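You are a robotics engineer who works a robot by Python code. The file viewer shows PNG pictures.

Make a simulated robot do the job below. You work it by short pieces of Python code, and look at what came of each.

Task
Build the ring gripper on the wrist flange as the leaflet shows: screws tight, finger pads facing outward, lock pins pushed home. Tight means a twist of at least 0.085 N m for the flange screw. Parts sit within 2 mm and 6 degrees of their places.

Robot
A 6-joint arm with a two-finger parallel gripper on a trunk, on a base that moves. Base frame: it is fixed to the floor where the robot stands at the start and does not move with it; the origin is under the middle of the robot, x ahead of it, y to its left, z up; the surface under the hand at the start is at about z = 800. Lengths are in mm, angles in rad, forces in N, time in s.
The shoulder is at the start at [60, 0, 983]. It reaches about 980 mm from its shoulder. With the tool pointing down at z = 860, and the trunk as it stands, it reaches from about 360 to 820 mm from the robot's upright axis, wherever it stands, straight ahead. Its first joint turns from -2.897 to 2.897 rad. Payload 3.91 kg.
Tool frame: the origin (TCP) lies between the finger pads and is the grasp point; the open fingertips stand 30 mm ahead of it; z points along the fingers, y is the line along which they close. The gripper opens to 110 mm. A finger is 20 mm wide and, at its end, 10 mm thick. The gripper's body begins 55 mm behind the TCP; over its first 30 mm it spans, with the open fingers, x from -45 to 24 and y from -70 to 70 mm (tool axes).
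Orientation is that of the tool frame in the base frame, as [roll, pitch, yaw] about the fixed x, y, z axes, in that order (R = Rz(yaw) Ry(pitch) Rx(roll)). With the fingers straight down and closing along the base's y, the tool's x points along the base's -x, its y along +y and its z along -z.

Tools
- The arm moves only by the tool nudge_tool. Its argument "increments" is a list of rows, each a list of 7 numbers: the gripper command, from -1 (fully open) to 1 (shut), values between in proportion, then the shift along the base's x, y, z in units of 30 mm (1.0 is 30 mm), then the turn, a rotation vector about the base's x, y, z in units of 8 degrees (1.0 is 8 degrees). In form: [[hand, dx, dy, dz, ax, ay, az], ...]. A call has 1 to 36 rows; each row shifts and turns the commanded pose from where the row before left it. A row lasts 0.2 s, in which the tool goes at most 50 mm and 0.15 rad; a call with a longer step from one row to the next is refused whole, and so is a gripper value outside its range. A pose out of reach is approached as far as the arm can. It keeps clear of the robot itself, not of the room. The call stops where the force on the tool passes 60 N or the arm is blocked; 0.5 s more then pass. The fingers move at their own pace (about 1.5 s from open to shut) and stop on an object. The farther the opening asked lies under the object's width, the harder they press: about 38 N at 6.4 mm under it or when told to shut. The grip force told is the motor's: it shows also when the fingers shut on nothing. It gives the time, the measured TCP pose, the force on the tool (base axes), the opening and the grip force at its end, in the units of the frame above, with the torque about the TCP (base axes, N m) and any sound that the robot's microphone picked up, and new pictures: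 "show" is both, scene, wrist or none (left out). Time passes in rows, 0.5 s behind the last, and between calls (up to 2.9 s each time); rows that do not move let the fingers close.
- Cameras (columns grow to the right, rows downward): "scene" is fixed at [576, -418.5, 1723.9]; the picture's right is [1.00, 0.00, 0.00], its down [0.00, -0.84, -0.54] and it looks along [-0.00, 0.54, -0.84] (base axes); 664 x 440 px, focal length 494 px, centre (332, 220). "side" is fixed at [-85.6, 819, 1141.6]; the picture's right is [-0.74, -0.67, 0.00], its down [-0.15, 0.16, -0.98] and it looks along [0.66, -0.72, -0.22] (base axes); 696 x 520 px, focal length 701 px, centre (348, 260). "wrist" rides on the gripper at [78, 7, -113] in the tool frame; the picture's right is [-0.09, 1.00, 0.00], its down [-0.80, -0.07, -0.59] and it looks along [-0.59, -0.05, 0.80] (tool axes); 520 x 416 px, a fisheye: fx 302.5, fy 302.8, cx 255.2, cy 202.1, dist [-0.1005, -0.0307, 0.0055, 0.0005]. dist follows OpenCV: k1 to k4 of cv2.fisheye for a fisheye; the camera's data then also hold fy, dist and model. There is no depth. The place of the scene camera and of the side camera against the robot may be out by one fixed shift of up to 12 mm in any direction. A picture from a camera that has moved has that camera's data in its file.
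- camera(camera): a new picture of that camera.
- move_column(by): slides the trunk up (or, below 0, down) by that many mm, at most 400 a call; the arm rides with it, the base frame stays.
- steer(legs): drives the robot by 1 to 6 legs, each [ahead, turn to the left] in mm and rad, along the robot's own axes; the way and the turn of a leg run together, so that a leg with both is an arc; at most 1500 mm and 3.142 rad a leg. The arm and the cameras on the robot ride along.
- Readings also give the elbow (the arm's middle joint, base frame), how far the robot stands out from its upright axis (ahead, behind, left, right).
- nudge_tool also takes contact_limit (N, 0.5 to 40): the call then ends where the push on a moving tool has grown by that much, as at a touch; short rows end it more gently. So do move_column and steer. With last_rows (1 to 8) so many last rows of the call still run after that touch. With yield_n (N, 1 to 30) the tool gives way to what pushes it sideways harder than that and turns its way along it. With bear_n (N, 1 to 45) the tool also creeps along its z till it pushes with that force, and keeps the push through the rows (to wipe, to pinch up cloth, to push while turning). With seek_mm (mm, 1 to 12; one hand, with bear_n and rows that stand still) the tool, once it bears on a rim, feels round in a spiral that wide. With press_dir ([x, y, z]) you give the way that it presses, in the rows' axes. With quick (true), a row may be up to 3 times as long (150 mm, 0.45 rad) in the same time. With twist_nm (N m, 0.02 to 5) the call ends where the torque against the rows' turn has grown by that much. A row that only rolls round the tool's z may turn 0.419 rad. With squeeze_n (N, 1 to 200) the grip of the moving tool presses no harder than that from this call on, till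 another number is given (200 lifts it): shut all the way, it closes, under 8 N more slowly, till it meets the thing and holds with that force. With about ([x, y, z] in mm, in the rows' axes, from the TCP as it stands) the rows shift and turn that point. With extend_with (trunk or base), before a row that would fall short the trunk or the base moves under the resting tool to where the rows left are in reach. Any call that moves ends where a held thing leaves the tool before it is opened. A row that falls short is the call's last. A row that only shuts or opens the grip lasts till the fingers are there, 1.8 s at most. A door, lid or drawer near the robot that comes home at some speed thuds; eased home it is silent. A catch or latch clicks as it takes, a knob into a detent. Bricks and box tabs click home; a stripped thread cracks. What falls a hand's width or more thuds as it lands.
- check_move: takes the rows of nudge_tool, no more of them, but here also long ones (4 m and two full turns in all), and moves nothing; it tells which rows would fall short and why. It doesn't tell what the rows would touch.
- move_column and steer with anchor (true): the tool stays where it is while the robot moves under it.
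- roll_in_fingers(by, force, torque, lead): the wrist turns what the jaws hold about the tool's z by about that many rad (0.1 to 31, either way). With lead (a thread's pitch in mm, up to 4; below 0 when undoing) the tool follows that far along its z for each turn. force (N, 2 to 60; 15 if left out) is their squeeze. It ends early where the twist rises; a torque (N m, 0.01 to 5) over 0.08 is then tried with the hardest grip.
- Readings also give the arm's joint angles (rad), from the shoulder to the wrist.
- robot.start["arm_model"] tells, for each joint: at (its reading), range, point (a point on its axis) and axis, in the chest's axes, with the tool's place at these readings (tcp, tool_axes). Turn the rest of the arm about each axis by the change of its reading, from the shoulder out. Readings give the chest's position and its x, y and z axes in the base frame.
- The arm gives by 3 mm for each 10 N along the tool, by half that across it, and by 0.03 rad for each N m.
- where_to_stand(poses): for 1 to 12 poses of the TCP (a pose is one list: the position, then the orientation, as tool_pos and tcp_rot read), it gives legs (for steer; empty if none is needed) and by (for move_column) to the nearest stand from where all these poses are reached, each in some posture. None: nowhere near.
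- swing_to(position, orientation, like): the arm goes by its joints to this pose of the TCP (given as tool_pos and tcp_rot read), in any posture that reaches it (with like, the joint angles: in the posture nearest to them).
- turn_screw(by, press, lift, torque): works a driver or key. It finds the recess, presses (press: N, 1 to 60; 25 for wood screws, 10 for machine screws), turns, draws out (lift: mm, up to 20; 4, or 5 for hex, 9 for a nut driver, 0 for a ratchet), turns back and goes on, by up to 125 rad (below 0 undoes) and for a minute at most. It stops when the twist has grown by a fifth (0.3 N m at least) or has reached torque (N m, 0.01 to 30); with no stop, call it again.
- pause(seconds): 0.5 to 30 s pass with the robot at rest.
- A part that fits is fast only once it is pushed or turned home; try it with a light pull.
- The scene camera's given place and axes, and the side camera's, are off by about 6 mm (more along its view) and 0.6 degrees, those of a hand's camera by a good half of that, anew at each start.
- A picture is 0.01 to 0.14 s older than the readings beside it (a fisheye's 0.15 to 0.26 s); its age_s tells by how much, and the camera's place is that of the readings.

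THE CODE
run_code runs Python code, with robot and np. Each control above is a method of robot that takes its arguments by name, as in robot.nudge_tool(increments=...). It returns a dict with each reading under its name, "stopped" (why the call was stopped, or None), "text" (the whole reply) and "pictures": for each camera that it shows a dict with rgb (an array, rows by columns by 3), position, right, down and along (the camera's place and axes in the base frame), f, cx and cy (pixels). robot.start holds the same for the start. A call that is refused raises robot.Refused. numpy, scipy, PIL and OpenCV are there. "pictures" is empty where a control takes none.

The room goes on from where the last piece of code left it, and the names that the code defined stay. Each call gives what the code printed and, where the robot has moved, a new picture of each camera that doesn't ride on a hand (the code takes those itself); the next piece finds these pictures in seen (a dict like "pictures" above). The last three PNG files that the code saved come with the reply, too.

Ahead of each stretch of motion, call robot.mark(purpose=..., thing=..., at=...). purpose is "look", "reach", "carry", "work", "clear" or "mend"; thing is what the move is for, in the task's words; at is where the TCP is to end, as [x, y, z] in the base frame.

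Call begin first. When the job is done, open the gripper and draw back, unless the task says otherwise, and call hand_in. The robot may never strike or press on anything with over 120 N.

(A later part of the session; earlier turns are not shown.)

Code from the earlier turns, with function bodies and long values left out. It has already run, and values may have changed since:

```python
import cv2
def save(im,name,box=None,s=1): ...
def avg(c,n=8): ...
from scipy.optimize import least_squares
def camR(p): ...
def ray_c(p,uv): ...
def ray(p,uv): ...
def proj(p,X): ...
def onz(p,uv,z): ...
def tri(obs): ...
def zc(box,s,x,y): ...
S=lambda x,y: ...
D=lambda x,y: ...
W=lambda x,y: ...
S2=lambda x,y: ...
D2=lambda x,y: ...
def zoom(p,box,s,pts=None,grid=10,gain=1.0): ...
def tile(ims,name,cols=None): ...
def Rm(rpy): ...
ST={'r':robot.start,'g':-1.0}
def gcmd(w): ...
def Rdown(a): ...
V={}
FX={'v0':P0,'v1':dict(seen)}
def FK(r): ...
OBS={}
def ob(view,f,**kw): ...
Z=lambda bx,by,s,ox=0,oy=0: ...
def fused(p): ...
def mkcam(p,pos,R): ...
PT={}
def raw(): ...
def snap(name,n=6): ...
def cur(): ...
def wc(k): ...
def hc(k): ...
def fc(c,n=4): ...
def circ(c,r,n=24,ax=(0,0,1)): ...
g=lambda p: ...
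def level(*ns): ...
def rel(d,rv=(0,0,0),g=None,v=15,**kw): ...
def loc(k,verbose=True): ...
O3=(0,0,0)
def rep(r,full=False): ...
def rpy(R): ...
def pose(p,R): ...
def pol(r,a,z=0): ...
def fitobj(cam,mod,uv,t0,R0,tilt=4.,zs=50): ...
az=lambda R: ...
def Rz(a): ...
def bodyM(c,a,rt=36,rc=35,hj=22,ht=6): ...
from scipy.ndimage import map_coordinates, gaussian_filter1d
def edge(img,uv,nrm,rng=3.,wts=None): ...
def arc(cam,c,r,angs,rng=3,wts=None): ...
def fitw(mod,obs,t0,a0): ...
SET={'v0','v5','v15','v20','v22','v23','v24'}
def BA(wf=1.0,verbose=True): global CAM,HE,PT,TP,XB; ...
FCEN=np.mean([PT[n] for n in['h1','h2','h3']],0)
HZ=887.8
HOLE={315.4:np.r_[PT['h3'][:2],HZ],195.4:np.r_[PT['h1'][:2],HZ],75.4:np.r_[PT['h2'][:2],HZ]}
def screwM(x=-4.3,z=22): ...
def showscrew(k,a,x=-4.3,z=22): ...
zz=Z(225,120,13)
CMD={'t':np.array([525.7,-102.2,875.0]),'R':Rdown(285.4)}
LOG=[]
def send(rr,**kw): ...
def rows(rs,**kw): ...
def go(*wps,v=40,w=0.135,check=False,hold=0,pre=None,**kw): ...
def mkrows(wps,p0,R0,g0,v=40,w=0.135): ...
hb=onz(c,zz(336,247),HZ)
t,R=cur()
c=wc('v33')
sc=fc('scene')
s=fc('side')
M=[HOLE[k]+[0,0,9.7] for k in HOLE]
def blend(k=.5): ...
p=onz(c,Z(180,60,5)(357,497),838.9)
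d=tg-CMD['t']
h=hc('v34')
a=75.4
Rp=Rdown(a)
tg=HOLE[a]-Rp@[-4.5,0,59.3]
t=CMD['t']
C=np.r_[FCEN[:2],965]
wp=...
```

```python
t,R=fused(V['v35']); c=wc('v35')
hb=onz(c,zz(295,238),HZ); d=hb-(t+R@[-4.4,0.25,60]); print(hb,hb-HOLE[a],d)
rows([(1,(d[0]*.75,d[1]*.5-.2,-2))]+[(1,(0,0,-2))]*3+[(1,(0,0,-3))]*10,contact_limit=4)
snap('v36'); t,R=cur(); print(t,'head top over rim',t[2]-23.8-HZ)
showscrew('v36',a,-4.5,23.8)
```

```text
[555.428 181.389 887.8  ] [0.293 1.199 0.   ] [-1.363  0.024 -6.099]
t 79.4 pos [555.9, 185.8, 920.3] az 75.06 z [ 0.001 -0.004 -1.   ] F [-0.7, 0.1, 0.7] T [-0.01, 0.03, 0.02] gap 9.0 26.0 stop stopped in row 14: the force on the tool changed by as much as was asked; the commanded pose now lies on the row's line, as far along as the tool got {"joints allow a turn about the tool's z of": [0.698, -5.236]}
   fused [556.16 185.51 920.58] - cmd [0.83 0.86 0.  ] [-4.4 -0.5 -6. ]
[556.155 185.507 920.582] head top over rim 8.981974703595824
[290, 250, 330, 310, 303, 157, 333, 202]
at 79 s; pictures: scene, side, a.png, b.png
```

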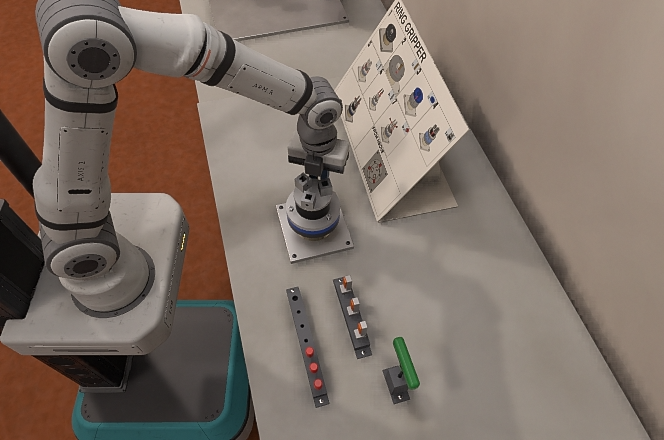

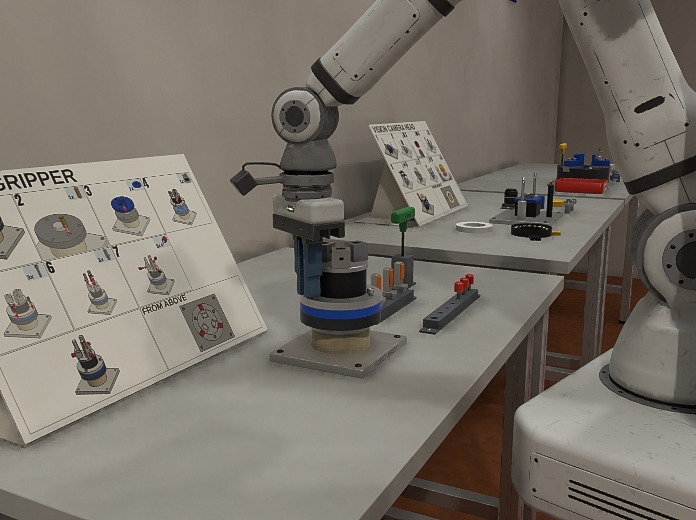

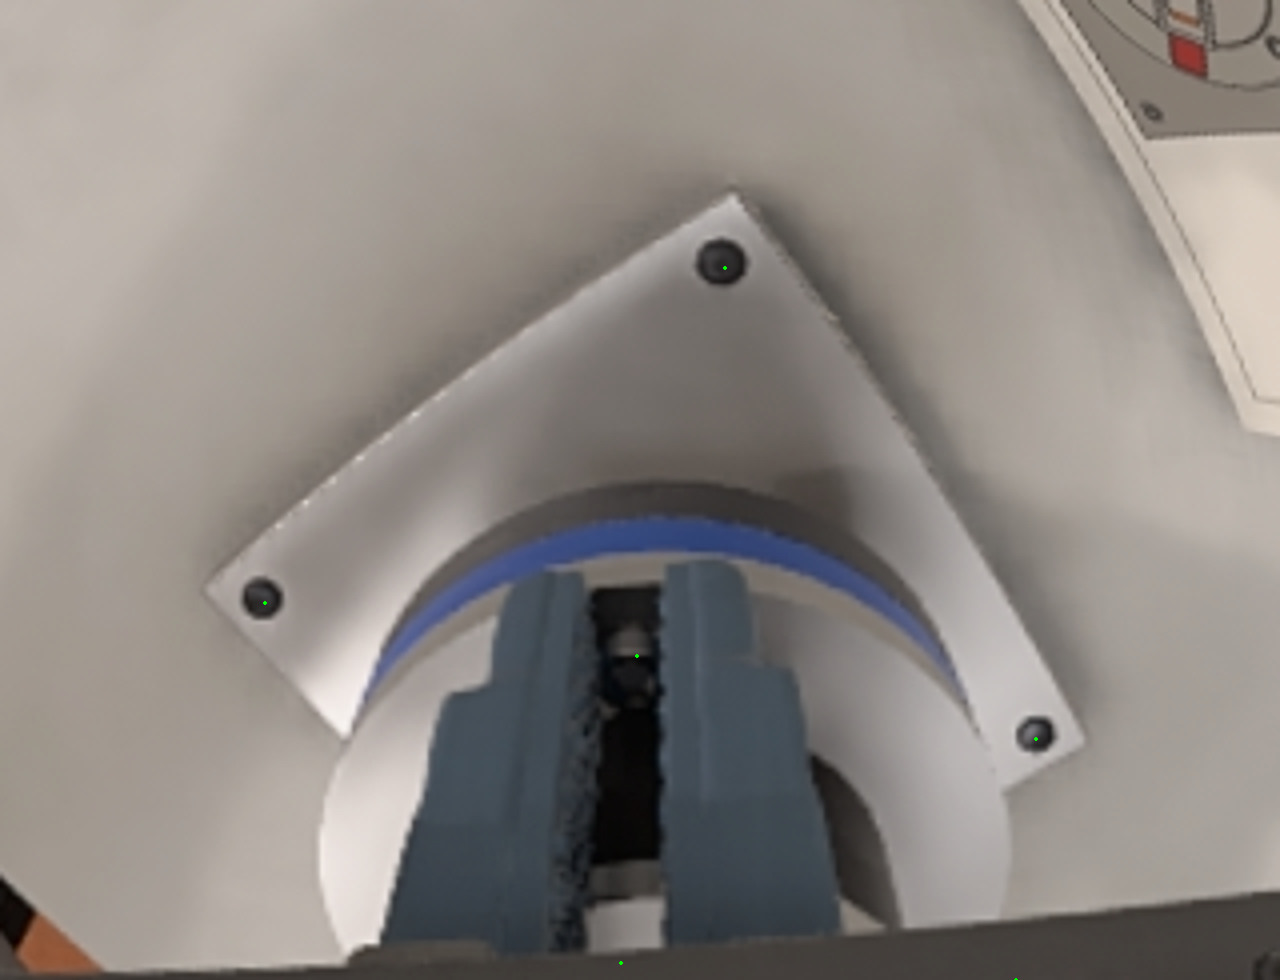

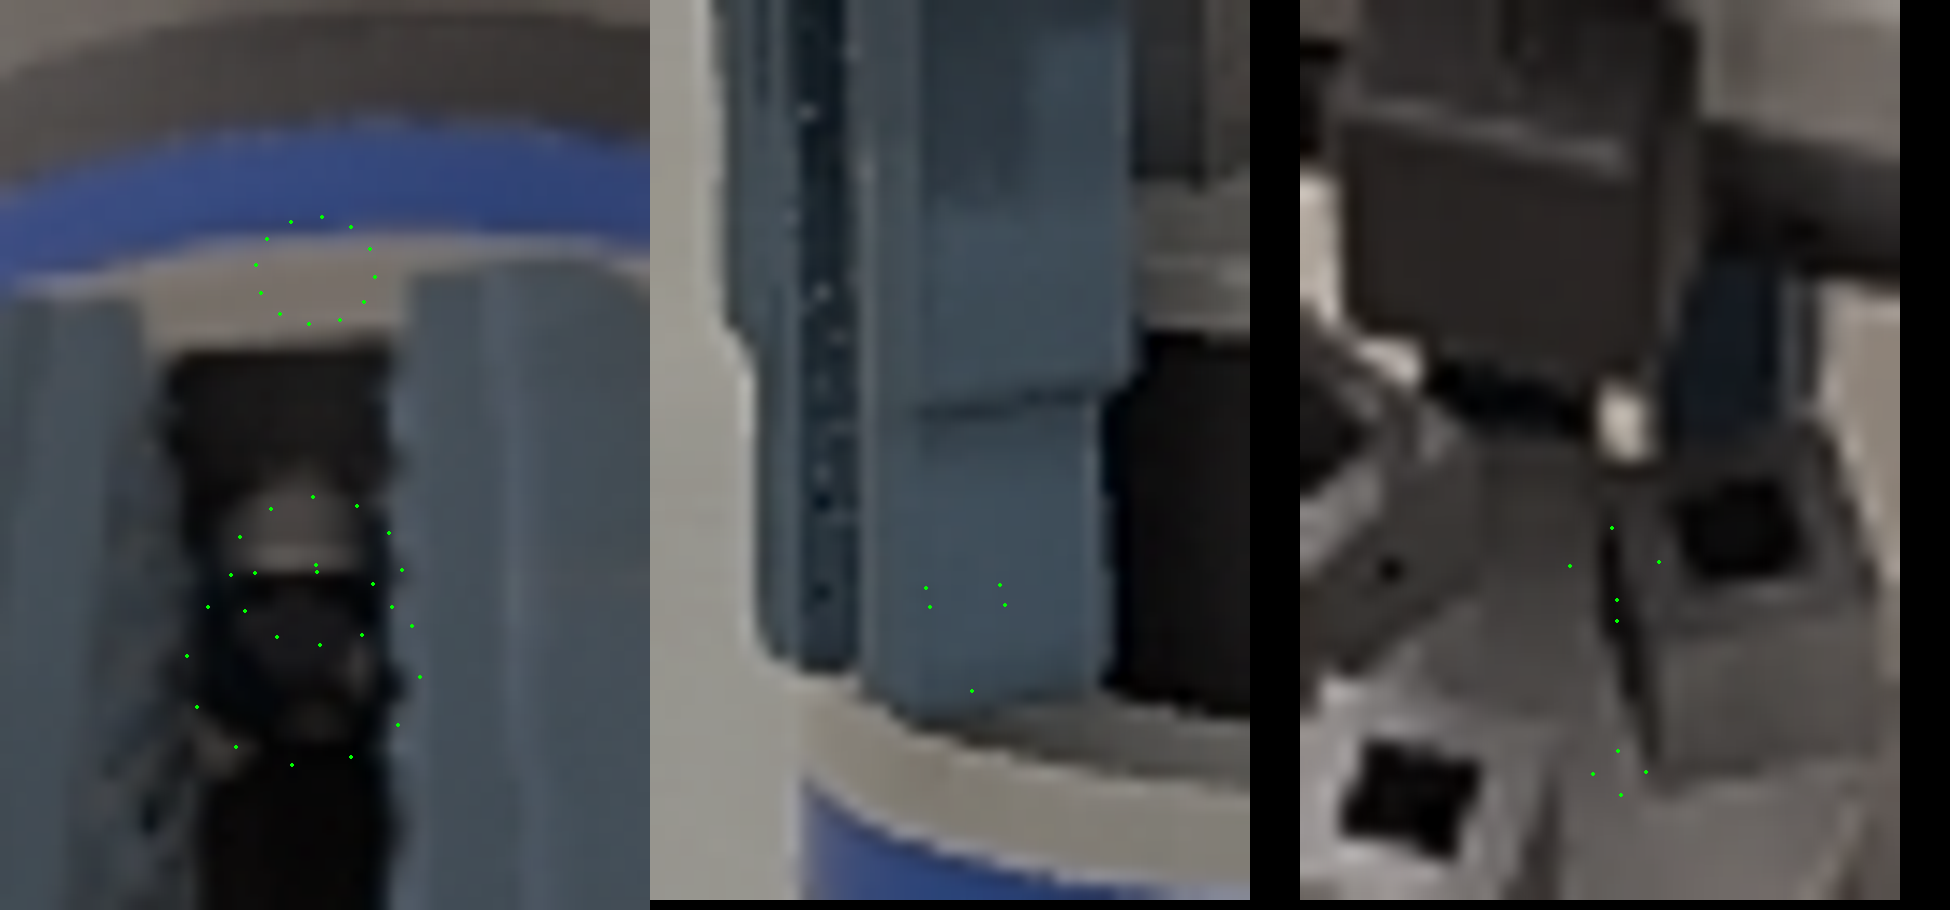

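```python
z=Z(90,0,4)
ob('v35',z,pB=(707,241),pA=(296,539),pD=(996,664),r2=(987,904)); ob('v36',z,pB=(721,261),pA=(262,597),pD=(1035,734))
ob('v32',z,pC=(316,441),pA=(965,382),r1=(17,408),r2=(115,773)); ob('v27',z,pD=(523,294),pC=(1055,544),r2=(891,45))
ob('v33',Z(180,60,5),s3=(357,497)); ob('v29',Z(200,60,6),s2=(277,617),s3=(241,320))
SET|={'v35','v36','v32','v27','v33','v29'}
BA(verbose=['h1','h2','h3','pA','pB','pC','pD','s3'])
FCEN=np.mean([PT[n] for n in['h1','h2','h3']],0);print(FCEN)
sc,sd=CAM['scene'],CAM['side']
KB,_=tri([(sc,S2(943,812)),(sd,D2(421,490))]);print(KB)
def keyM(c,a,L=38,w=9,z0=927,z1=944):
    return np.array([np.r_[c[:2],0]+Rz(a)@[x,y,zz_] for x in(-L,L) for y in(-w,w) for zz_ in(z0,z1)]+[np.r_[c[:2],zz_] for zz_ in(802,858,905,944)])
M=keyM(KB,105.4)
tile([zoom(sc,(375,325,435,410),11,proj(sc,M)),zoom(sd,(375,195,435,295),10,proj(sd,M))],'a.png')
```

```text
cost 77.08657032535652 302 he [-2.343  3.458  1.421 -4.401 -6.295 -0.084 -0.39   0.978] [-0.927  1.289 -1.795 -0.705] sd [0.282 0.14  0.332 0.697 1.216 1.048 0.109 0.131]
fixed [ -2.41  -18.37    8.844  -5.188  -9.451  -7.367] [-7.111 -0.358  0.43   1.33   0.755  1.266]
v32 [ 0.268 -0.171 -0.026 -0.127 -0.066  0.206] [494.597 122.916 920.827]
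v33 [ 0.448  0.261 -0.101  0.081 -0.122  0.019] [ 530.133 -121.807  875.43 ]
v35 [ 0.117 -0.249 -0.156  0.143 -0.077 -0.132] [557.72  185.626 953.73 ]
v36 [ 0.178 -0.454  0.014 -0.137  0.077 -0.056] [556.333 185.053 920.596]
pA [469.72 182.28 811.12] {'scene': 0.2, 'side': 0.2, 'v0': 0.1, 'v1': 0.1, 'v6': 0.1, 'v14': 0.0, 'v15': 0.1, 'v35': 0.2, 'v36': 0.1, 'v32': 0.1}
pB [583.56 213.77 811.12] {'side': 0.2, 'v0': 0.2, 'v1': 0.2, 'v26': 0.2, 'v35': 0.1, 'v36': 0.2}
pC [503.8   58.97 811.14] {'scene': 0.0, 'side': 0.2, 'v1': 0.2, 'v2': 0.2, 'v6': 0.1, 'v14': 0.2, 'v15': 0.2, 'v20': 0.1, 'v22': 0.1, 'v23': 0.1, 'v26': 0.1, 'v32': 0.1, 'v27': 0.2}
h1 [499.25 124.17 864.91] {'scene': 0.1, 'side': 0.3, 'v0': 0.4, 'v1': 0.0, 'v2': 0.4, 'v6': 0.1}
h2 [555.16 180.84 864.89] {'scene': 0.1, 'side': 0.1, 'v0': 0.1, 'v1': 0.2, 'v2': 0.2, 'v6': 0.2}
h3 [576.15 104.25 864.95] {'scene': 0.1, 'side': 0.4, 'v0': 0.3, 'v1': 0.1, 'v2': 0.3, 'v6': 0.2}
pD [617.43  90.33 811.12] {'v2': 0.4, 'scene': 0.1, 'v3': 0.3, 'v14': 0.1, 'v15': 0.2, 'v20': 0.1, 'v22': 0.1, 'v23': 0.1, 'v26': 0.1, 'v35': 0.2, 'v36': 0.1, 'v27': 0.0}
s3 [ 532.83 -125.93  838.36] {'v24': 0.2, 'scene': 0.1, 'side': 0.2, 'v33': 0.1, 'v29': 0.2}
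[543.523 136.418 864.913]
[ 700.399 -204.071  857.634]
at 79 s; pictures: a.png
```

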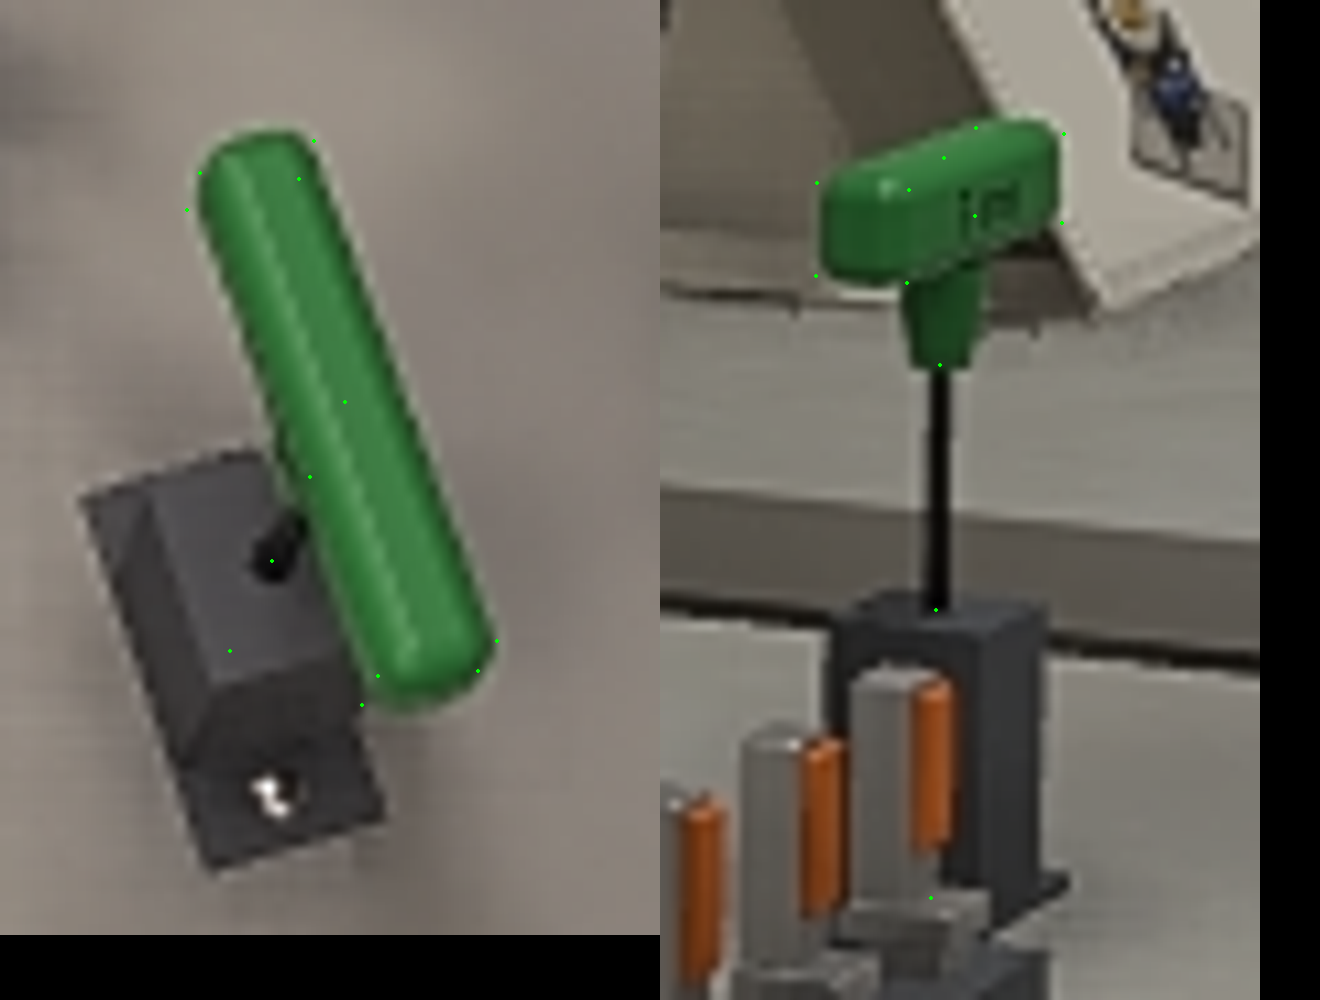

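```python
robot.mark(purpose='clear',thing='flange screw 3',at=[562,205,960])
rows([(gcmd(17),O3)])
CMD['t']=CMD['t']+[.9,.5,0]; CMD['R']=Rz(-0.25)@CMD['R']
Rp=Rdown(105.4); tg=np.r_[KB[:2],915.5]
robot.mark(purpose='reach',thing='hex key',at=list(tg))
t=CMD['t']
wp=[(t+pol(2,a,14),None,gcmd(17)),(t+pol(16,a,45),None),([595,185,1005],Rdown(79),gcmd(38)),([680,-140,1010],Rdown(102)),(tg+[0,0,68],Rp)]
go(*wp,check=True)
go(*wp,hold=2)
snap('v37'); c=wc('v37')
M=keyM(KB,105.4,40,9,925.5,945.5)
tile([zoom(c,(160,20,340,245),5,proj(c,M),gain=1.3)],'a.png')
sc=fc('scene');s=fc('side');HZ=887.1
HOLE={315.4:np.r_[PT['h3'][:2],HZ],195.4:np.r_[PT['h1'][:2],HZ],75.4:np.r_[PT['h2'][:2],HZ]}
M=[HOLE[k]+[0,0,9.7] for k in HOLE]; FX['loose']={'side':s,'scene':sc}
tile([zoom(sc,(275,165,355,250),10,proj(sc,M)),zoom(s,(295,235,390,330),9,proj(s,M),gain=1.3)],'b.png')
```

```text
t 79.9 pos [556.0, 185.9, 920.1] az 75.06 z [ 0.001 -0.004 -1.   ] F [-0.4, -0.8, -0.4] T [-0.02, 0.01, -0.02] gap 16.7 0.0 stop None {'mean force': [0.11, -0.05, 0.66], "joints allow a turn about the tool's z of": [0.698, -5.236]}
   fused [556.19 185.58 920.11] - cmd [ 0.87  0.93 -0.47] [-4.7  0.2 -5.9]
16 every row is in reach
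t 83.6 pos [699.4, -204.4, 983.2] az 105.20 z [ 0.     0.001 -1.   ] F [0.2, -0.2, -0.4] T [0.0, -0.03, -0.02] gap 38.0 0.0 stop None {'mean force': [-0.03, -0.47, -0.69], "joints allow a turn about the tool's z of": [1.92, -3.84]}
   fused [ 699.3  -204.32  983.67] - cmd [-1.1  -0.25  0.17] [ 0.8  0.5 -3.8]
at 84 s; pictures: scene, side, a.png, b.png
```

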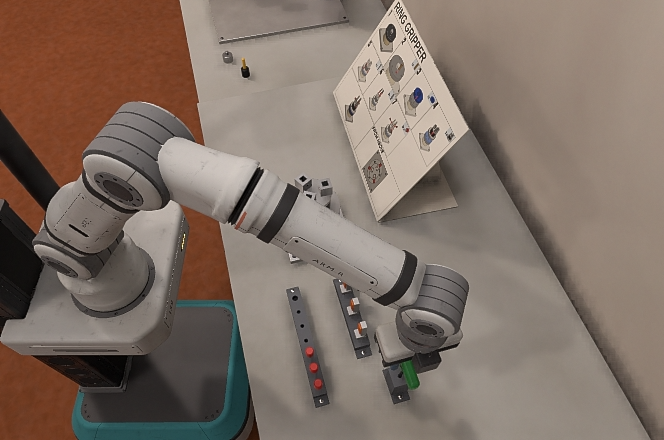

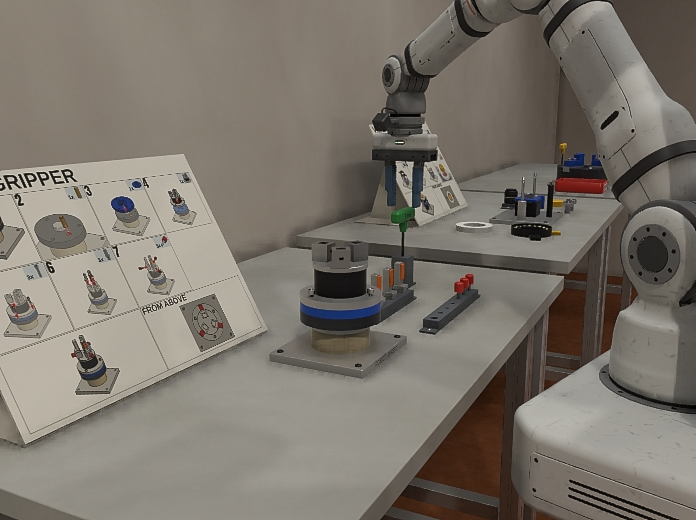

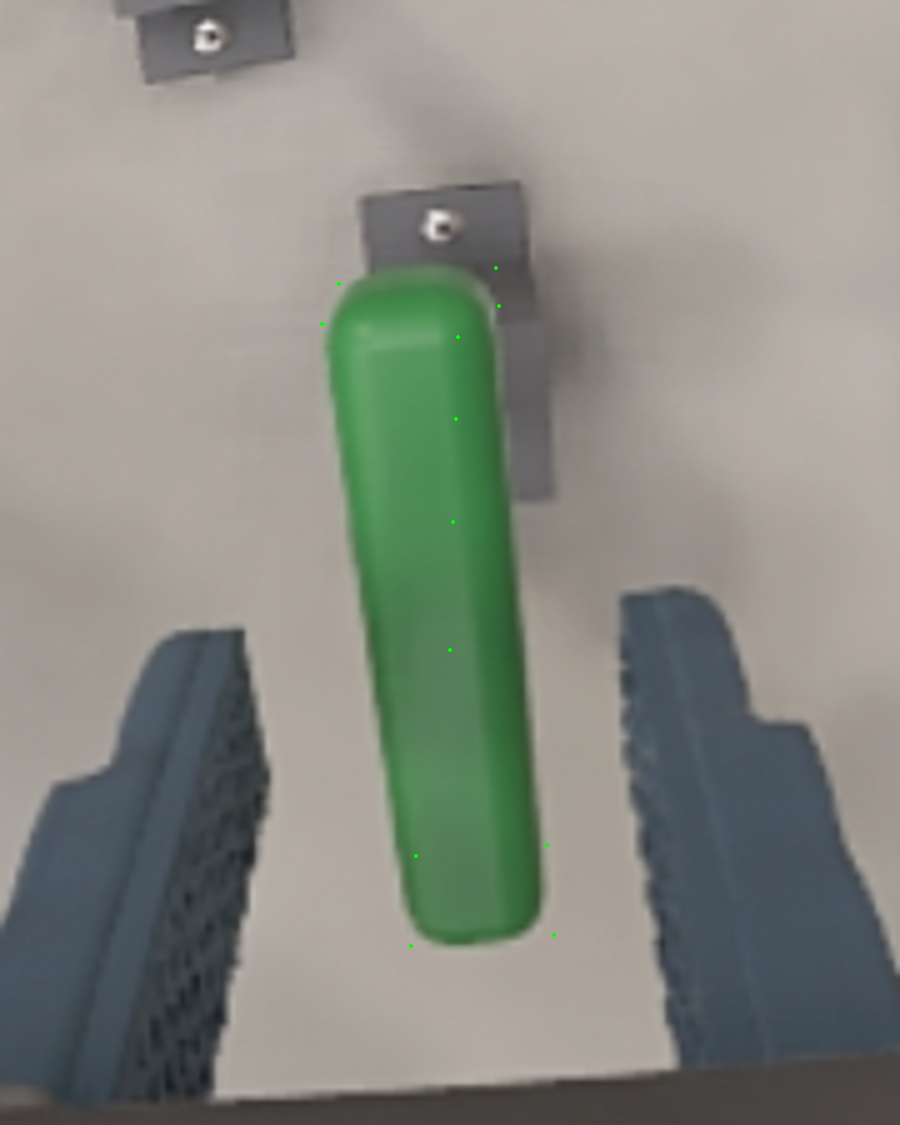

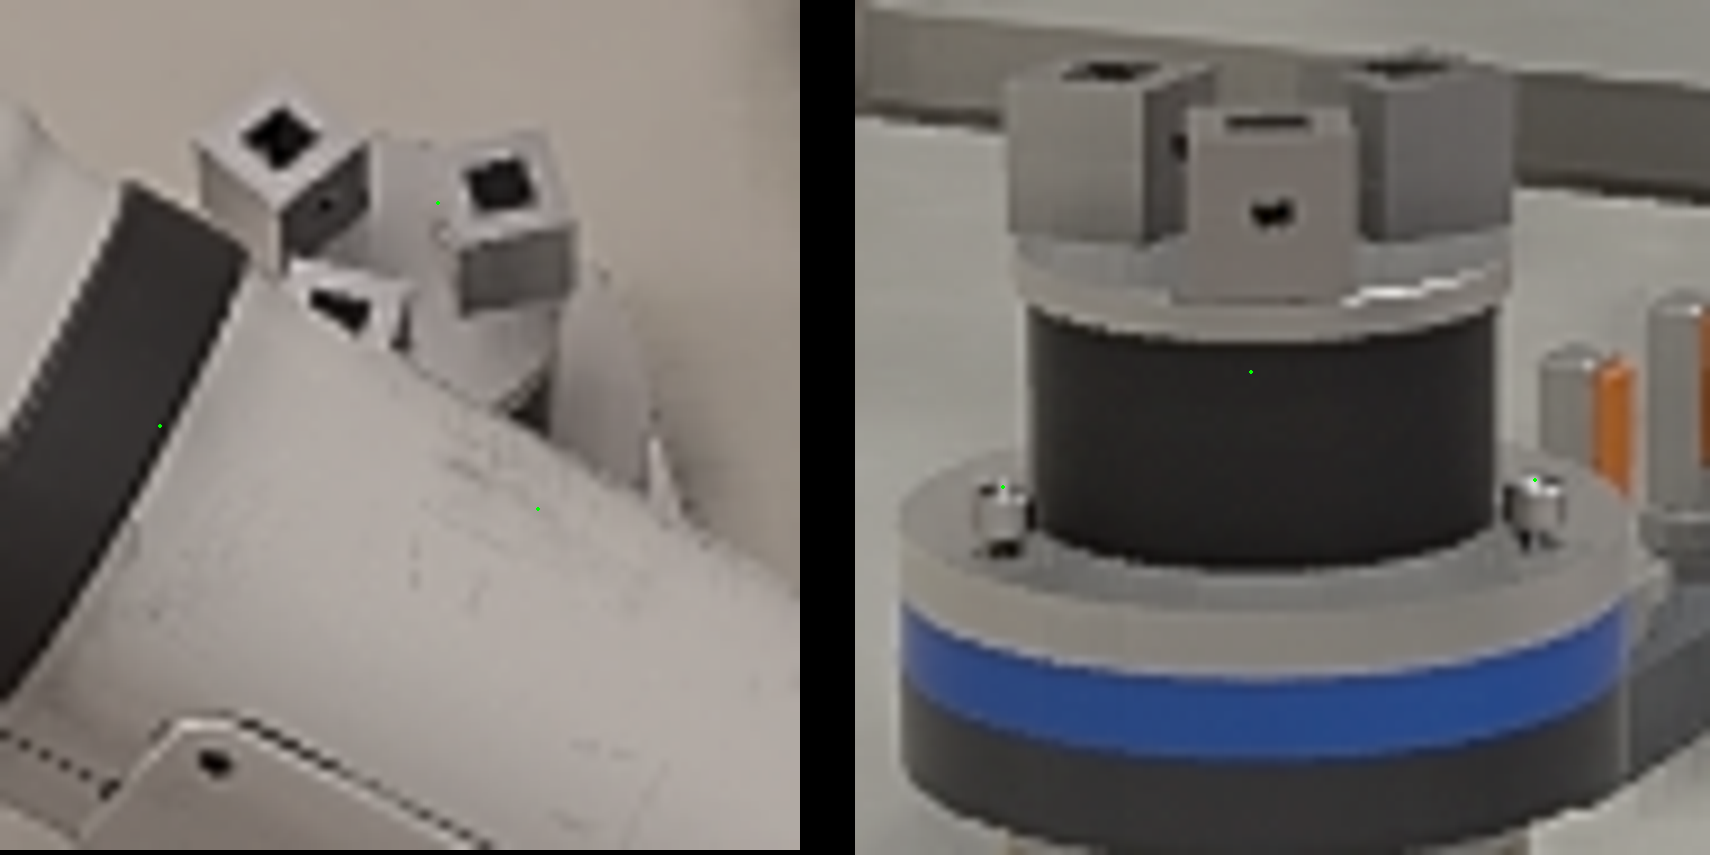

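```python
def contour(cam,box,f,thr,up=6):
    im=cv2.resize(cam['rgb'][box[1]:box[3],box[0]:box[2]].astype(np.float32),None,fx=up,fy=up,interpolation=cv2.INTER_CUBIC)
    m=(f(im)>thr).astype(np.uint8); cs,_=cv2.findContours(m,cv2.RETR_EXTERNAL,cv2.CHAIN_APPROX_NONE)
    c_=max(cs,key=cv2.contourArea)[:,0].astype(float)
    c_=gaussian_filter1d(c_,6,axis=0,mode='wrap'); tg_=np.roll(c_,-3,0)-np.roll(c_,3,0); n=np.stack([tg_[:,1],-tg_[:,0]],1); n/=np.linalg.norm(n,axis=1)[:,None]
    uv=(c_+.5)/up-.5+box[:2]; k=max(1,len(uv)//70)
    return edge(cam['rgb'],uv[::k],n[::k],1.5)[0]
green=lambda im:(im[...,1]-np.maximum(im[...,0],im[...,2]))
def raybox(o,d,hs):
    t_=-(d@o)
    for i in range(60):
        p=o+d*t_[:,None]; q=np.clip(p,-hs,hs); t_=np.sum((q-o)*d,1)
    lo=t_-60;hi=t_+60
    f=lambda t:(lambda p:np.linalg.norm(np.maximum(np.abs(p)-hs,0),axis=1))(o+d*t[:,None])
    for i in range(45):
        a_=lo+(hi-lo)/3;b_=hi-(hi-lo)/3; m=f(a_)<f(b_); hi=np.where(m,b_,hi); lo=np.where(m,lo,a_)
    return f((lo+hi)/2)
ob('v37',Z(160,20,5),r3=(211,36)); print(proj(c,PT['r3']),OBS['r3']['v37'])
print('holder',(onz(c,Z(160,20,5)(441,226),PT['r3'][2])+onz(CAM['scene'],Z(375,325,11)(274,795),PT['r3'][2]))/2)
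CT=[(c,contour(c,(215,60,285,220),green,15)),(CAM['scene'],contour(CAM['scene'],(385,330,428,395),green,15)),(CAM['side'],contour(CAM['side'],(385,200,420,236),green,15))]
CT[2]=(CT[2][0],CT[2][1][(CT[2][1][:,1]<218)|(CT[2][1][:,0]<397)])
def res(x):
    R=Rz(x[3]); return np.concatenate([(raybox(R.T@(cam['position']-x[:3]),ray(cam,uv)@R,x[4:7]-x[7])-x[7])*w_ for (cam,uv),w_ in zip(CT,(3,1,1))])
s_=least_squares(res,[KB[0],KB[1],935.5,105.4,40,9,10,5],loss='soft_l1',diff_step=1e-5); KX=s_.x; print(KX,np.std(s_.fun))
```

```text
[[201.724  27.124]] [201.7  26.7]
holder [ 699.338 -204.263  803.514]
[ 699.742 -203.887  936.872  105.523   41.744    8.686   10.936    5.603] 0.6729785959631157
at 84 s; pictures: none, as the robot has not moved
```

```python
CMD['t']=CMD['t']+[-.6,-.1,0]
tg=np.array([699.7,-204,916.5])
go((tg+[0,0,40],Rdown(105.6),gcmd(30)),(tg,None),v=28,hold=2)
snap('v38'); c=wc('v38'); t,R=cur(); print(R.T@(KX[:3]-t))
tile([zoom(c,(160,0,360,245),5,proj(c,keyM(KX,105.5,41.7,8.7,926,947.8)),gain=1.3)],'a.png')
```

```text
t 85.1 pos [700.2, -204.2, 916.6] az 105.65 z [ 0.     0.002 -1.   ] F [-0.1, -0.7, 0.4] T [0.01, 0.0, -0.04] gap 29.2 0.0 stop None {'mean force': [-0.51, 0.4, 0.08], "joints allow a turn about the tool's z of": [1.92, -3.84]}
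   fused [ 700.33 -203.59  917.18] - cmd [0.63 0.41 0.68] [1.3 0.4 1.8]
[ -0.103  -0.644 -19.692]
at 85 s; pictures: scene, side, a.png
```

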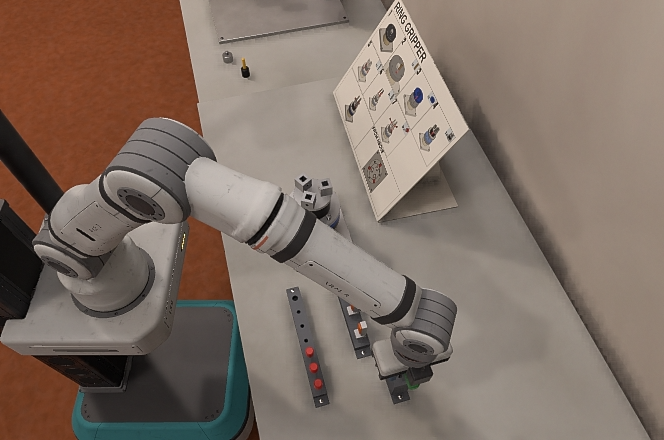

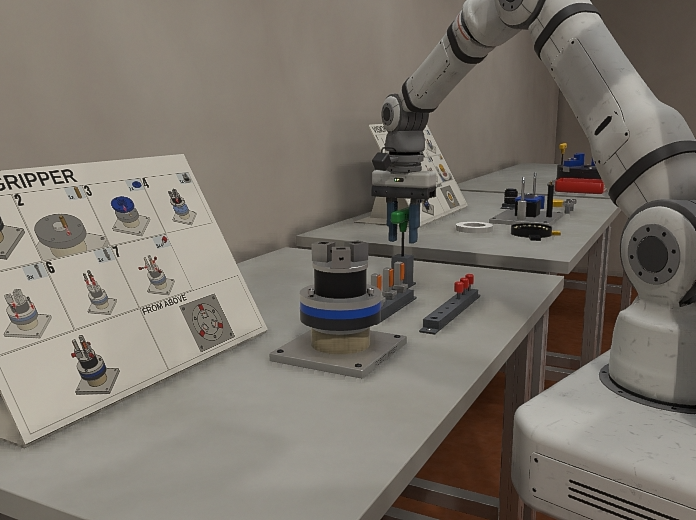

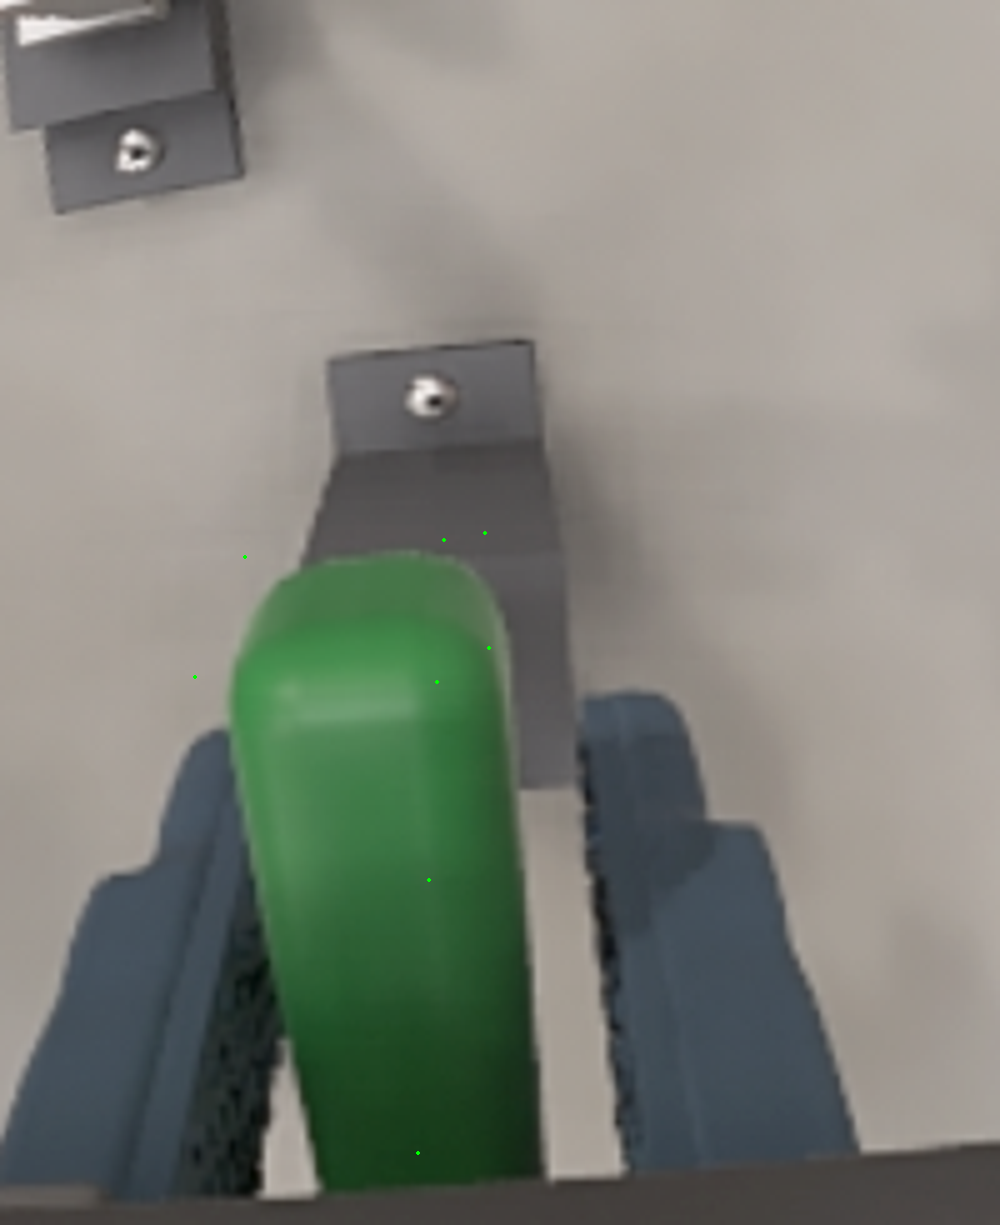

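```python
def keyfit(k,z0):
    h=hc(k); uv=contour(h,(195,115,285,236),green,12); uv=uv[uv[:,1]<205]
    def res(x):
        R=Rz(x[2]); return raybox(R.T@(h['position']-[x[0],x[1],z0]),ray(h,uv)@R,KX[4:7]-KX[7])-KX[7]
    s_=least_squares(res,[0.1,0.1,0.1],loss='soft_l1',f_scale=.15,diff_step=1e-3); print('key in tool',s_.x,np.median(np.abs(s_.fun))); return s_.x
keyfit('v38',-19.7)
print(proj(c,PT['r3']),Z(160,0,5)(138,151), onz(c,Z(160,0,5)(432,396),803.5),onz(wc('v37'),Z(160,20,5)(441,226),803.5))
```

```text
key in tool [-0.302 -0.017 -0.389] 0.18470342125488326
[[186.413  31.157]] [187.1  29.7] [ 693.556 -179.817  803.5  ] [ 692.931 -180.751  803.5  ]
at 85 s; pictures: none, as the robot has not moved
```

```python
rows([(1,O3)],squeeze_n=200)
KEYPOSE=(cur(),CMD['t'].copy(),CMD['R'].copy()); snap('v39'); keyfit('v39',-19.7)
robot.mark(purpose='carry',thing='hex key',at=list(HOLE[315.4]+[0,0,132]))
t=CMD['t']
go((t+[0,0,25],None),(t+[0,0,75],None),([685,-150,1022],Rdown(135)),v=28,hold=2)
snap('v40'); keyfit('v40',-19.7); t,R=cur()
sc=fc('scene');s=fc('side');FX['v40']={'side':s,'scene':sc}
M=np.array([t+R@[0,0,k] for k in(30,60,90,100,110,120)])
u=proj(s,M[2])[0].astype(int); v=proj(sc,M[2])[0].astype(int); b1=(u[0]-30,u[1]-70,u[0]+30,u[1]+30); b2=(v[0]-30,v[1]-50,v[0]+30,v[1]+30); print(b1,b2)
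tile([zoom(s,b1,10,proj(s,M)),zoom(sc,b2,10,proj(sc,M))],'b.png')
```

```text
t 85.9 pos [700.4, -204.2, 916.4] az 105.65 z [ 0.     0.002 -1.   ] F [0.5, 0.1, 0.3] T [0.01, -0.05, 0.01] gap 17.2 37.9 stop None {'mean force': [0.19, 0.16, 0.21], "joints allow a turn about the tool's z of": [1.92, -3.84]}
   fused [ 700.49 -203.59  917.03] - cmd [0.79 0.41 0.53] [1.3 0.4 1.8]
key in tool [-0.318 -0.256  0.313] 0.20933724649623953
t 88.3 pos [686.3, -152.2, 1022.9] az 135.10 z [-0.     0.001 -1.   ] F [0.4, -0.8, -0.6] T [-0.01, -0.03, 0.03] gap 17.2 38.7 stop None {'mean force': [0.38, 0.38, -0.43], "joints allow a turn about the tool's z of": [2.443, -3.491]}
   fused [ 685.84 -150.58 1022.66] - cmd [ 0.84 -0.58  0.66] [1.  1.5 0.4]
key in tool [-0.301 -0.006 -0.079] 0.1884469715605852
(np.int64(360), np.int64(150), np.int64(420), np.int64(250)) (np.int64(363), np.int64(281), np.int64(423), np.int64(361))
at 88 s; pictures: scene, side, b.png
```

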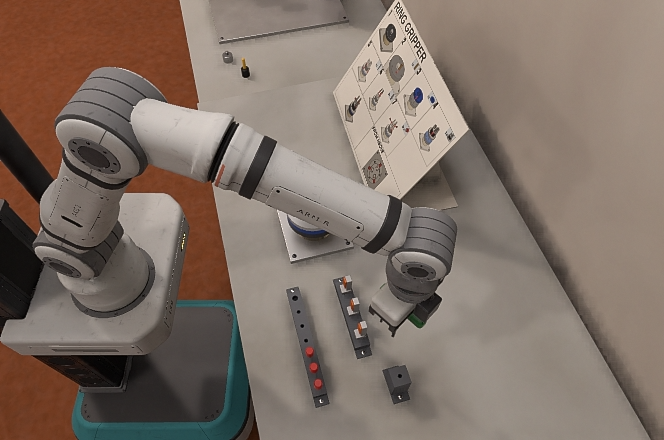

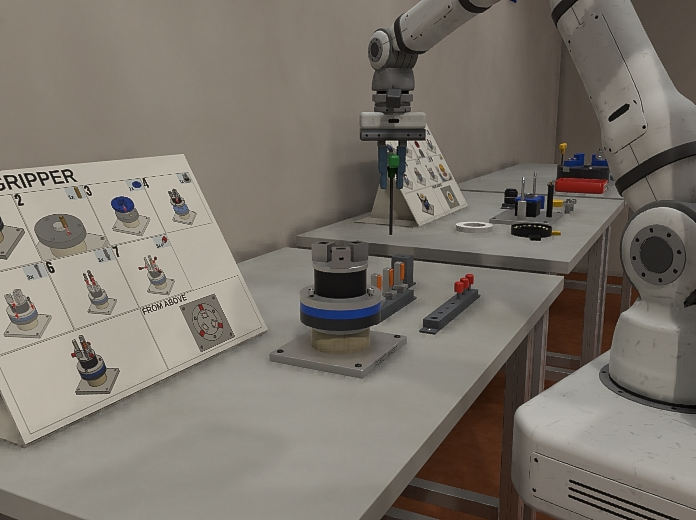

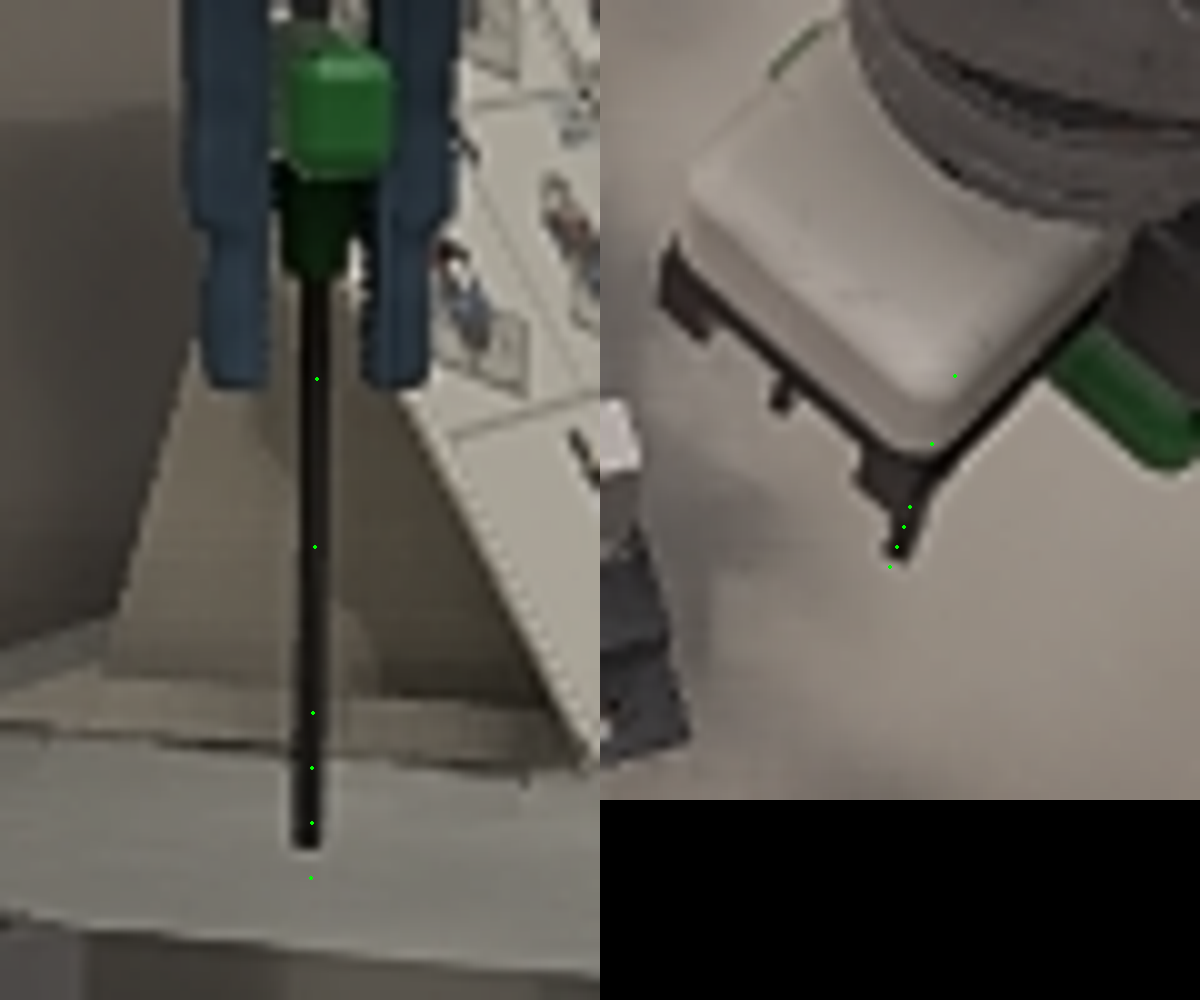

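```python
KL=114.3; CMD['t']=CMD['t']+[.6,0,.5]
a=315.4; tg=HOLE[a]+[0,0,9.7+6+KL]; Rp=Rdown(315.4)
wp=[(tg+pol(40,300,12),Rdown(300)),(tg+pol(10,a,3),Rp),(tg,Rp)]
go(*wp,w=.148,check=True)
go(*wp,w=.148,hold=2)
def showkey(k,a):
    snap(k); c=wc(k); t,R=fused(V[k]); s=fc('side'); sc=fc('scene'); FX[k]={'side':s,'scene':sc}
    M=np.array([t+R@[0,0,q] for q in(60,90,KL)]+[HOLE[a]+[0,0,9.7],HOLE[a]]); print('tip',M[2],'rel hole',M[2]-HOLE[a])
    u=proj(s,HOLE[a])[0].astype(int); v=proj(sc,HOLE[a])[0].astype(int); b1=(u[0]-20,u[1]-50,u[0]+20,u[1]+10); b2=(v[0]-15,v[1]-35,v[0]+15,v[1]+10)
    tile([zoom(c,(215,70,285,160),10,proj(c,M),gain=1.2),zoom(s,b1,15,proj(s,M),gain=1.3),zoom(sc,b2,20,proj(sc,M),gain=1.3)],'b.png')
showkey('v41',a)
```

```text
24 every row is in reach
t 93.6 pos [576.9, 104.4, 1016.2] az -44.58 z [-0.001 -0.001 -1.   ] F [0.8, 0.3, 0.0] T [-0.02, 0.02, 0.05] gap 17.2 38.2 stop None {'mean force': [0.28, -0.24, -0.77], "joints allow a turn about the tool's z of": [5.061, -0.873]}
   fused [ 576.65  104.52 1016.07] - cmd [ 0.5   0.27 -1.03] [-1.2  0.5  1.2]
tip [576.59  104.381 901.77 ] rel hole [ 0.44   0.135 14.67 ]
at 94 s; pictures: scene, side
```

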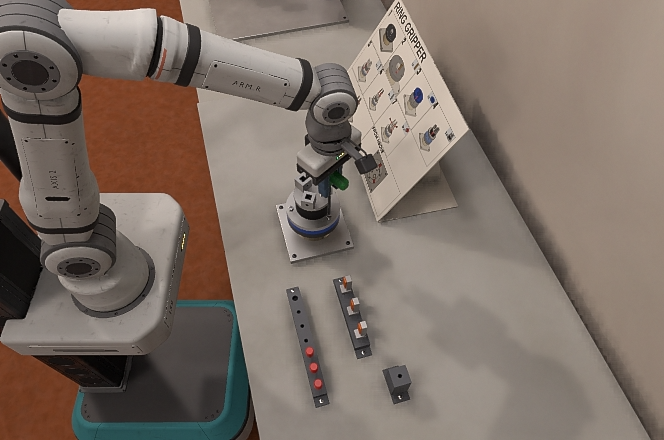

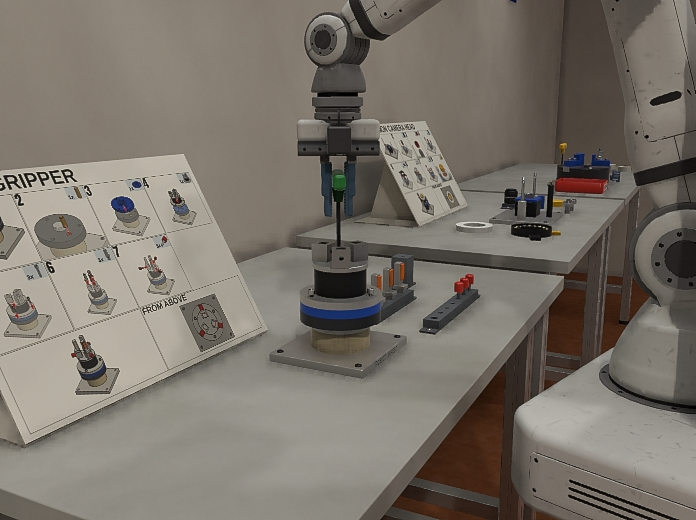

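View /workdir/runs/start0/b.png

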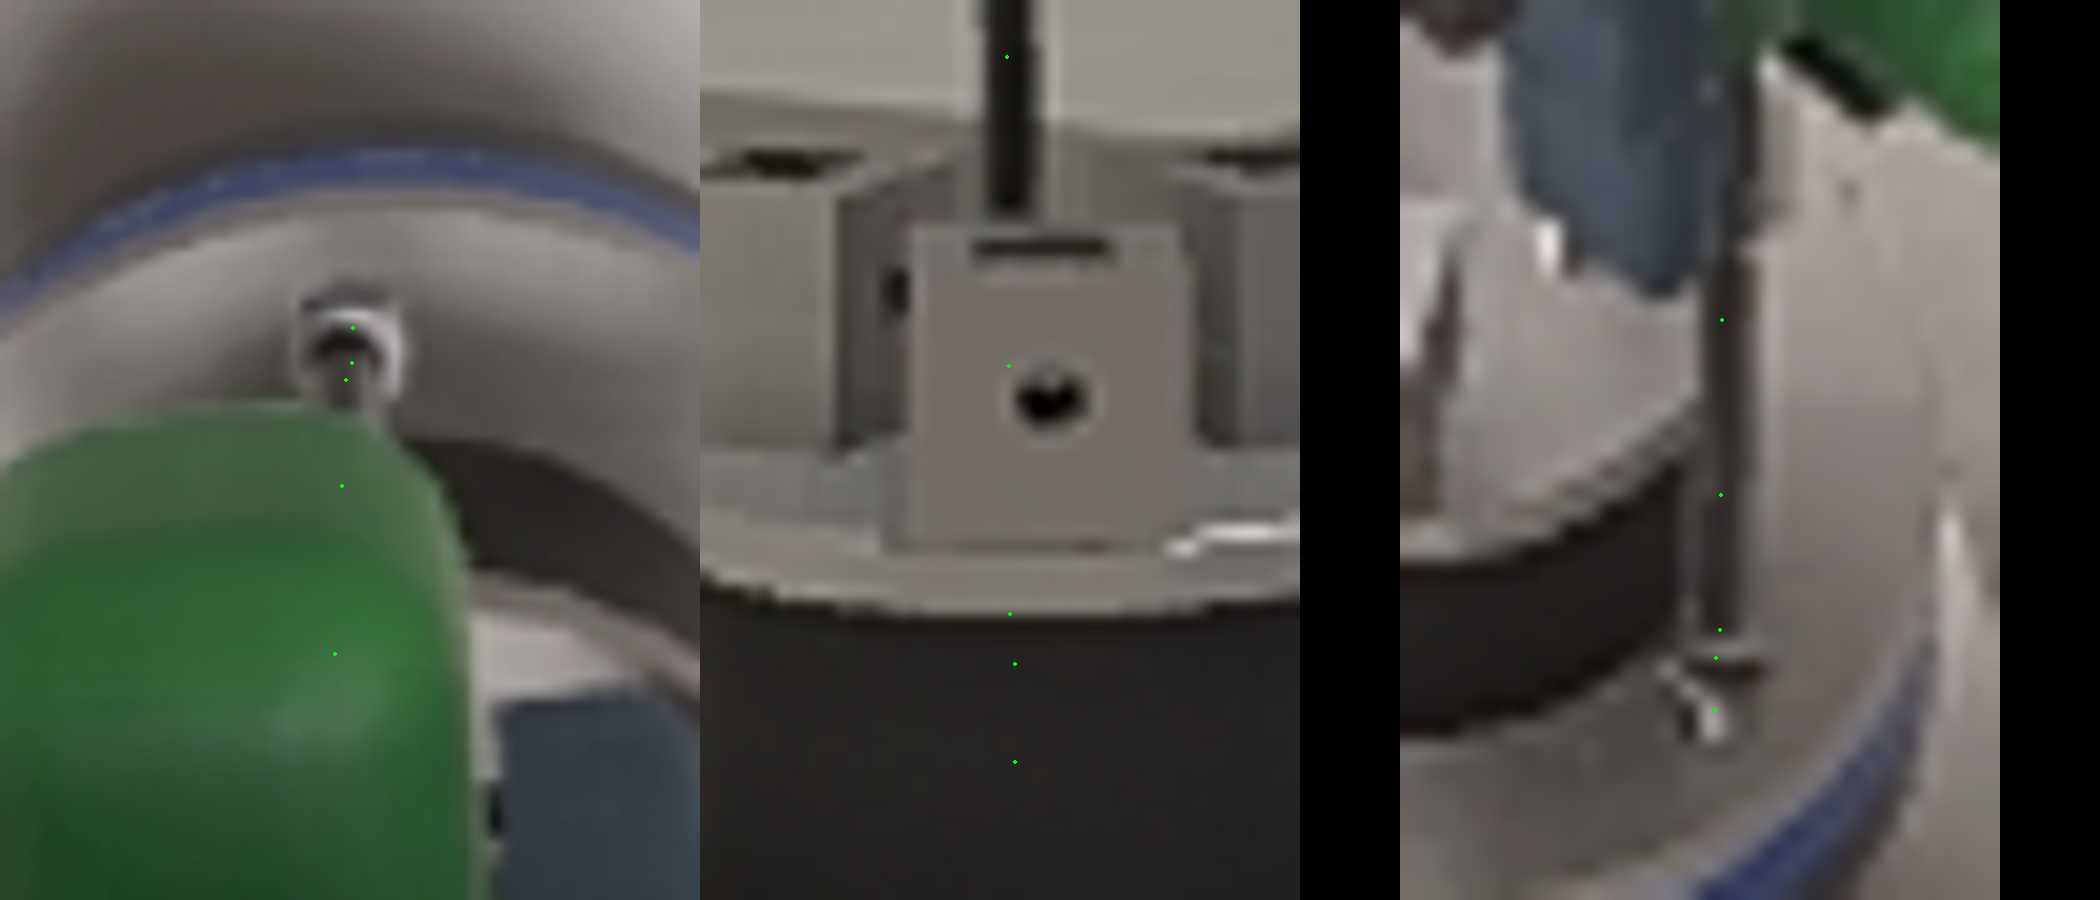

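```python
robot.mark(purpose='work',thing='flange screw 1',at=list(HOLE[a]+[0,0,3+KL]))
r=robot.turn_screw(by=45,press=10,lift=5,torque=0.13); rep(r,True)
NF=[0]
_tile=tile
def tile(ims,name,cols=None):
    NF[0]+=1; _tile(ims,'p%03d_%s'%(NF[0],name),cols)
showkey('v42',a); keyfit('v42',-19.7)
```

```text
time_s: 147.8
tool_pos: [576.4, 103.5, 1011.4]
tcp_rot: [-3.139, 0.0, 1.066]
contact_force: [-0.2, -0.8, -0.6]
wrist_torque: [0.06, -0.01, -0.02]
finger_gap: 17.3
grasp_force: 38.3
joint angles: [-0.232, 0.18, 0.0, 1.916, 0.002, 1.049, 2.307]
elbow: [248.9, 25.4, 1369.0]
trunk travel left (down, up): [-408.0, 202.0]
robot x, y, heading: [80.8, 0.1, 0.002]
stands out: [563.0, 260.0, 263.0, 263.0]
chest position: [81.4, 1.2, 982.7]
chest axes: [[1.0, 0.0, -0.0003], [0.0, 1.0, 0.0], [0.0003, 0.0, 1.0]]
turned: 12.427
tip [576.433 104.104 897.274] rel hole [ 0.282 -0.142 10.174]
key in tool [-0.259 -0.37   0.434] 0.16924862340195057
at 148 s; pictures: scene, side
```

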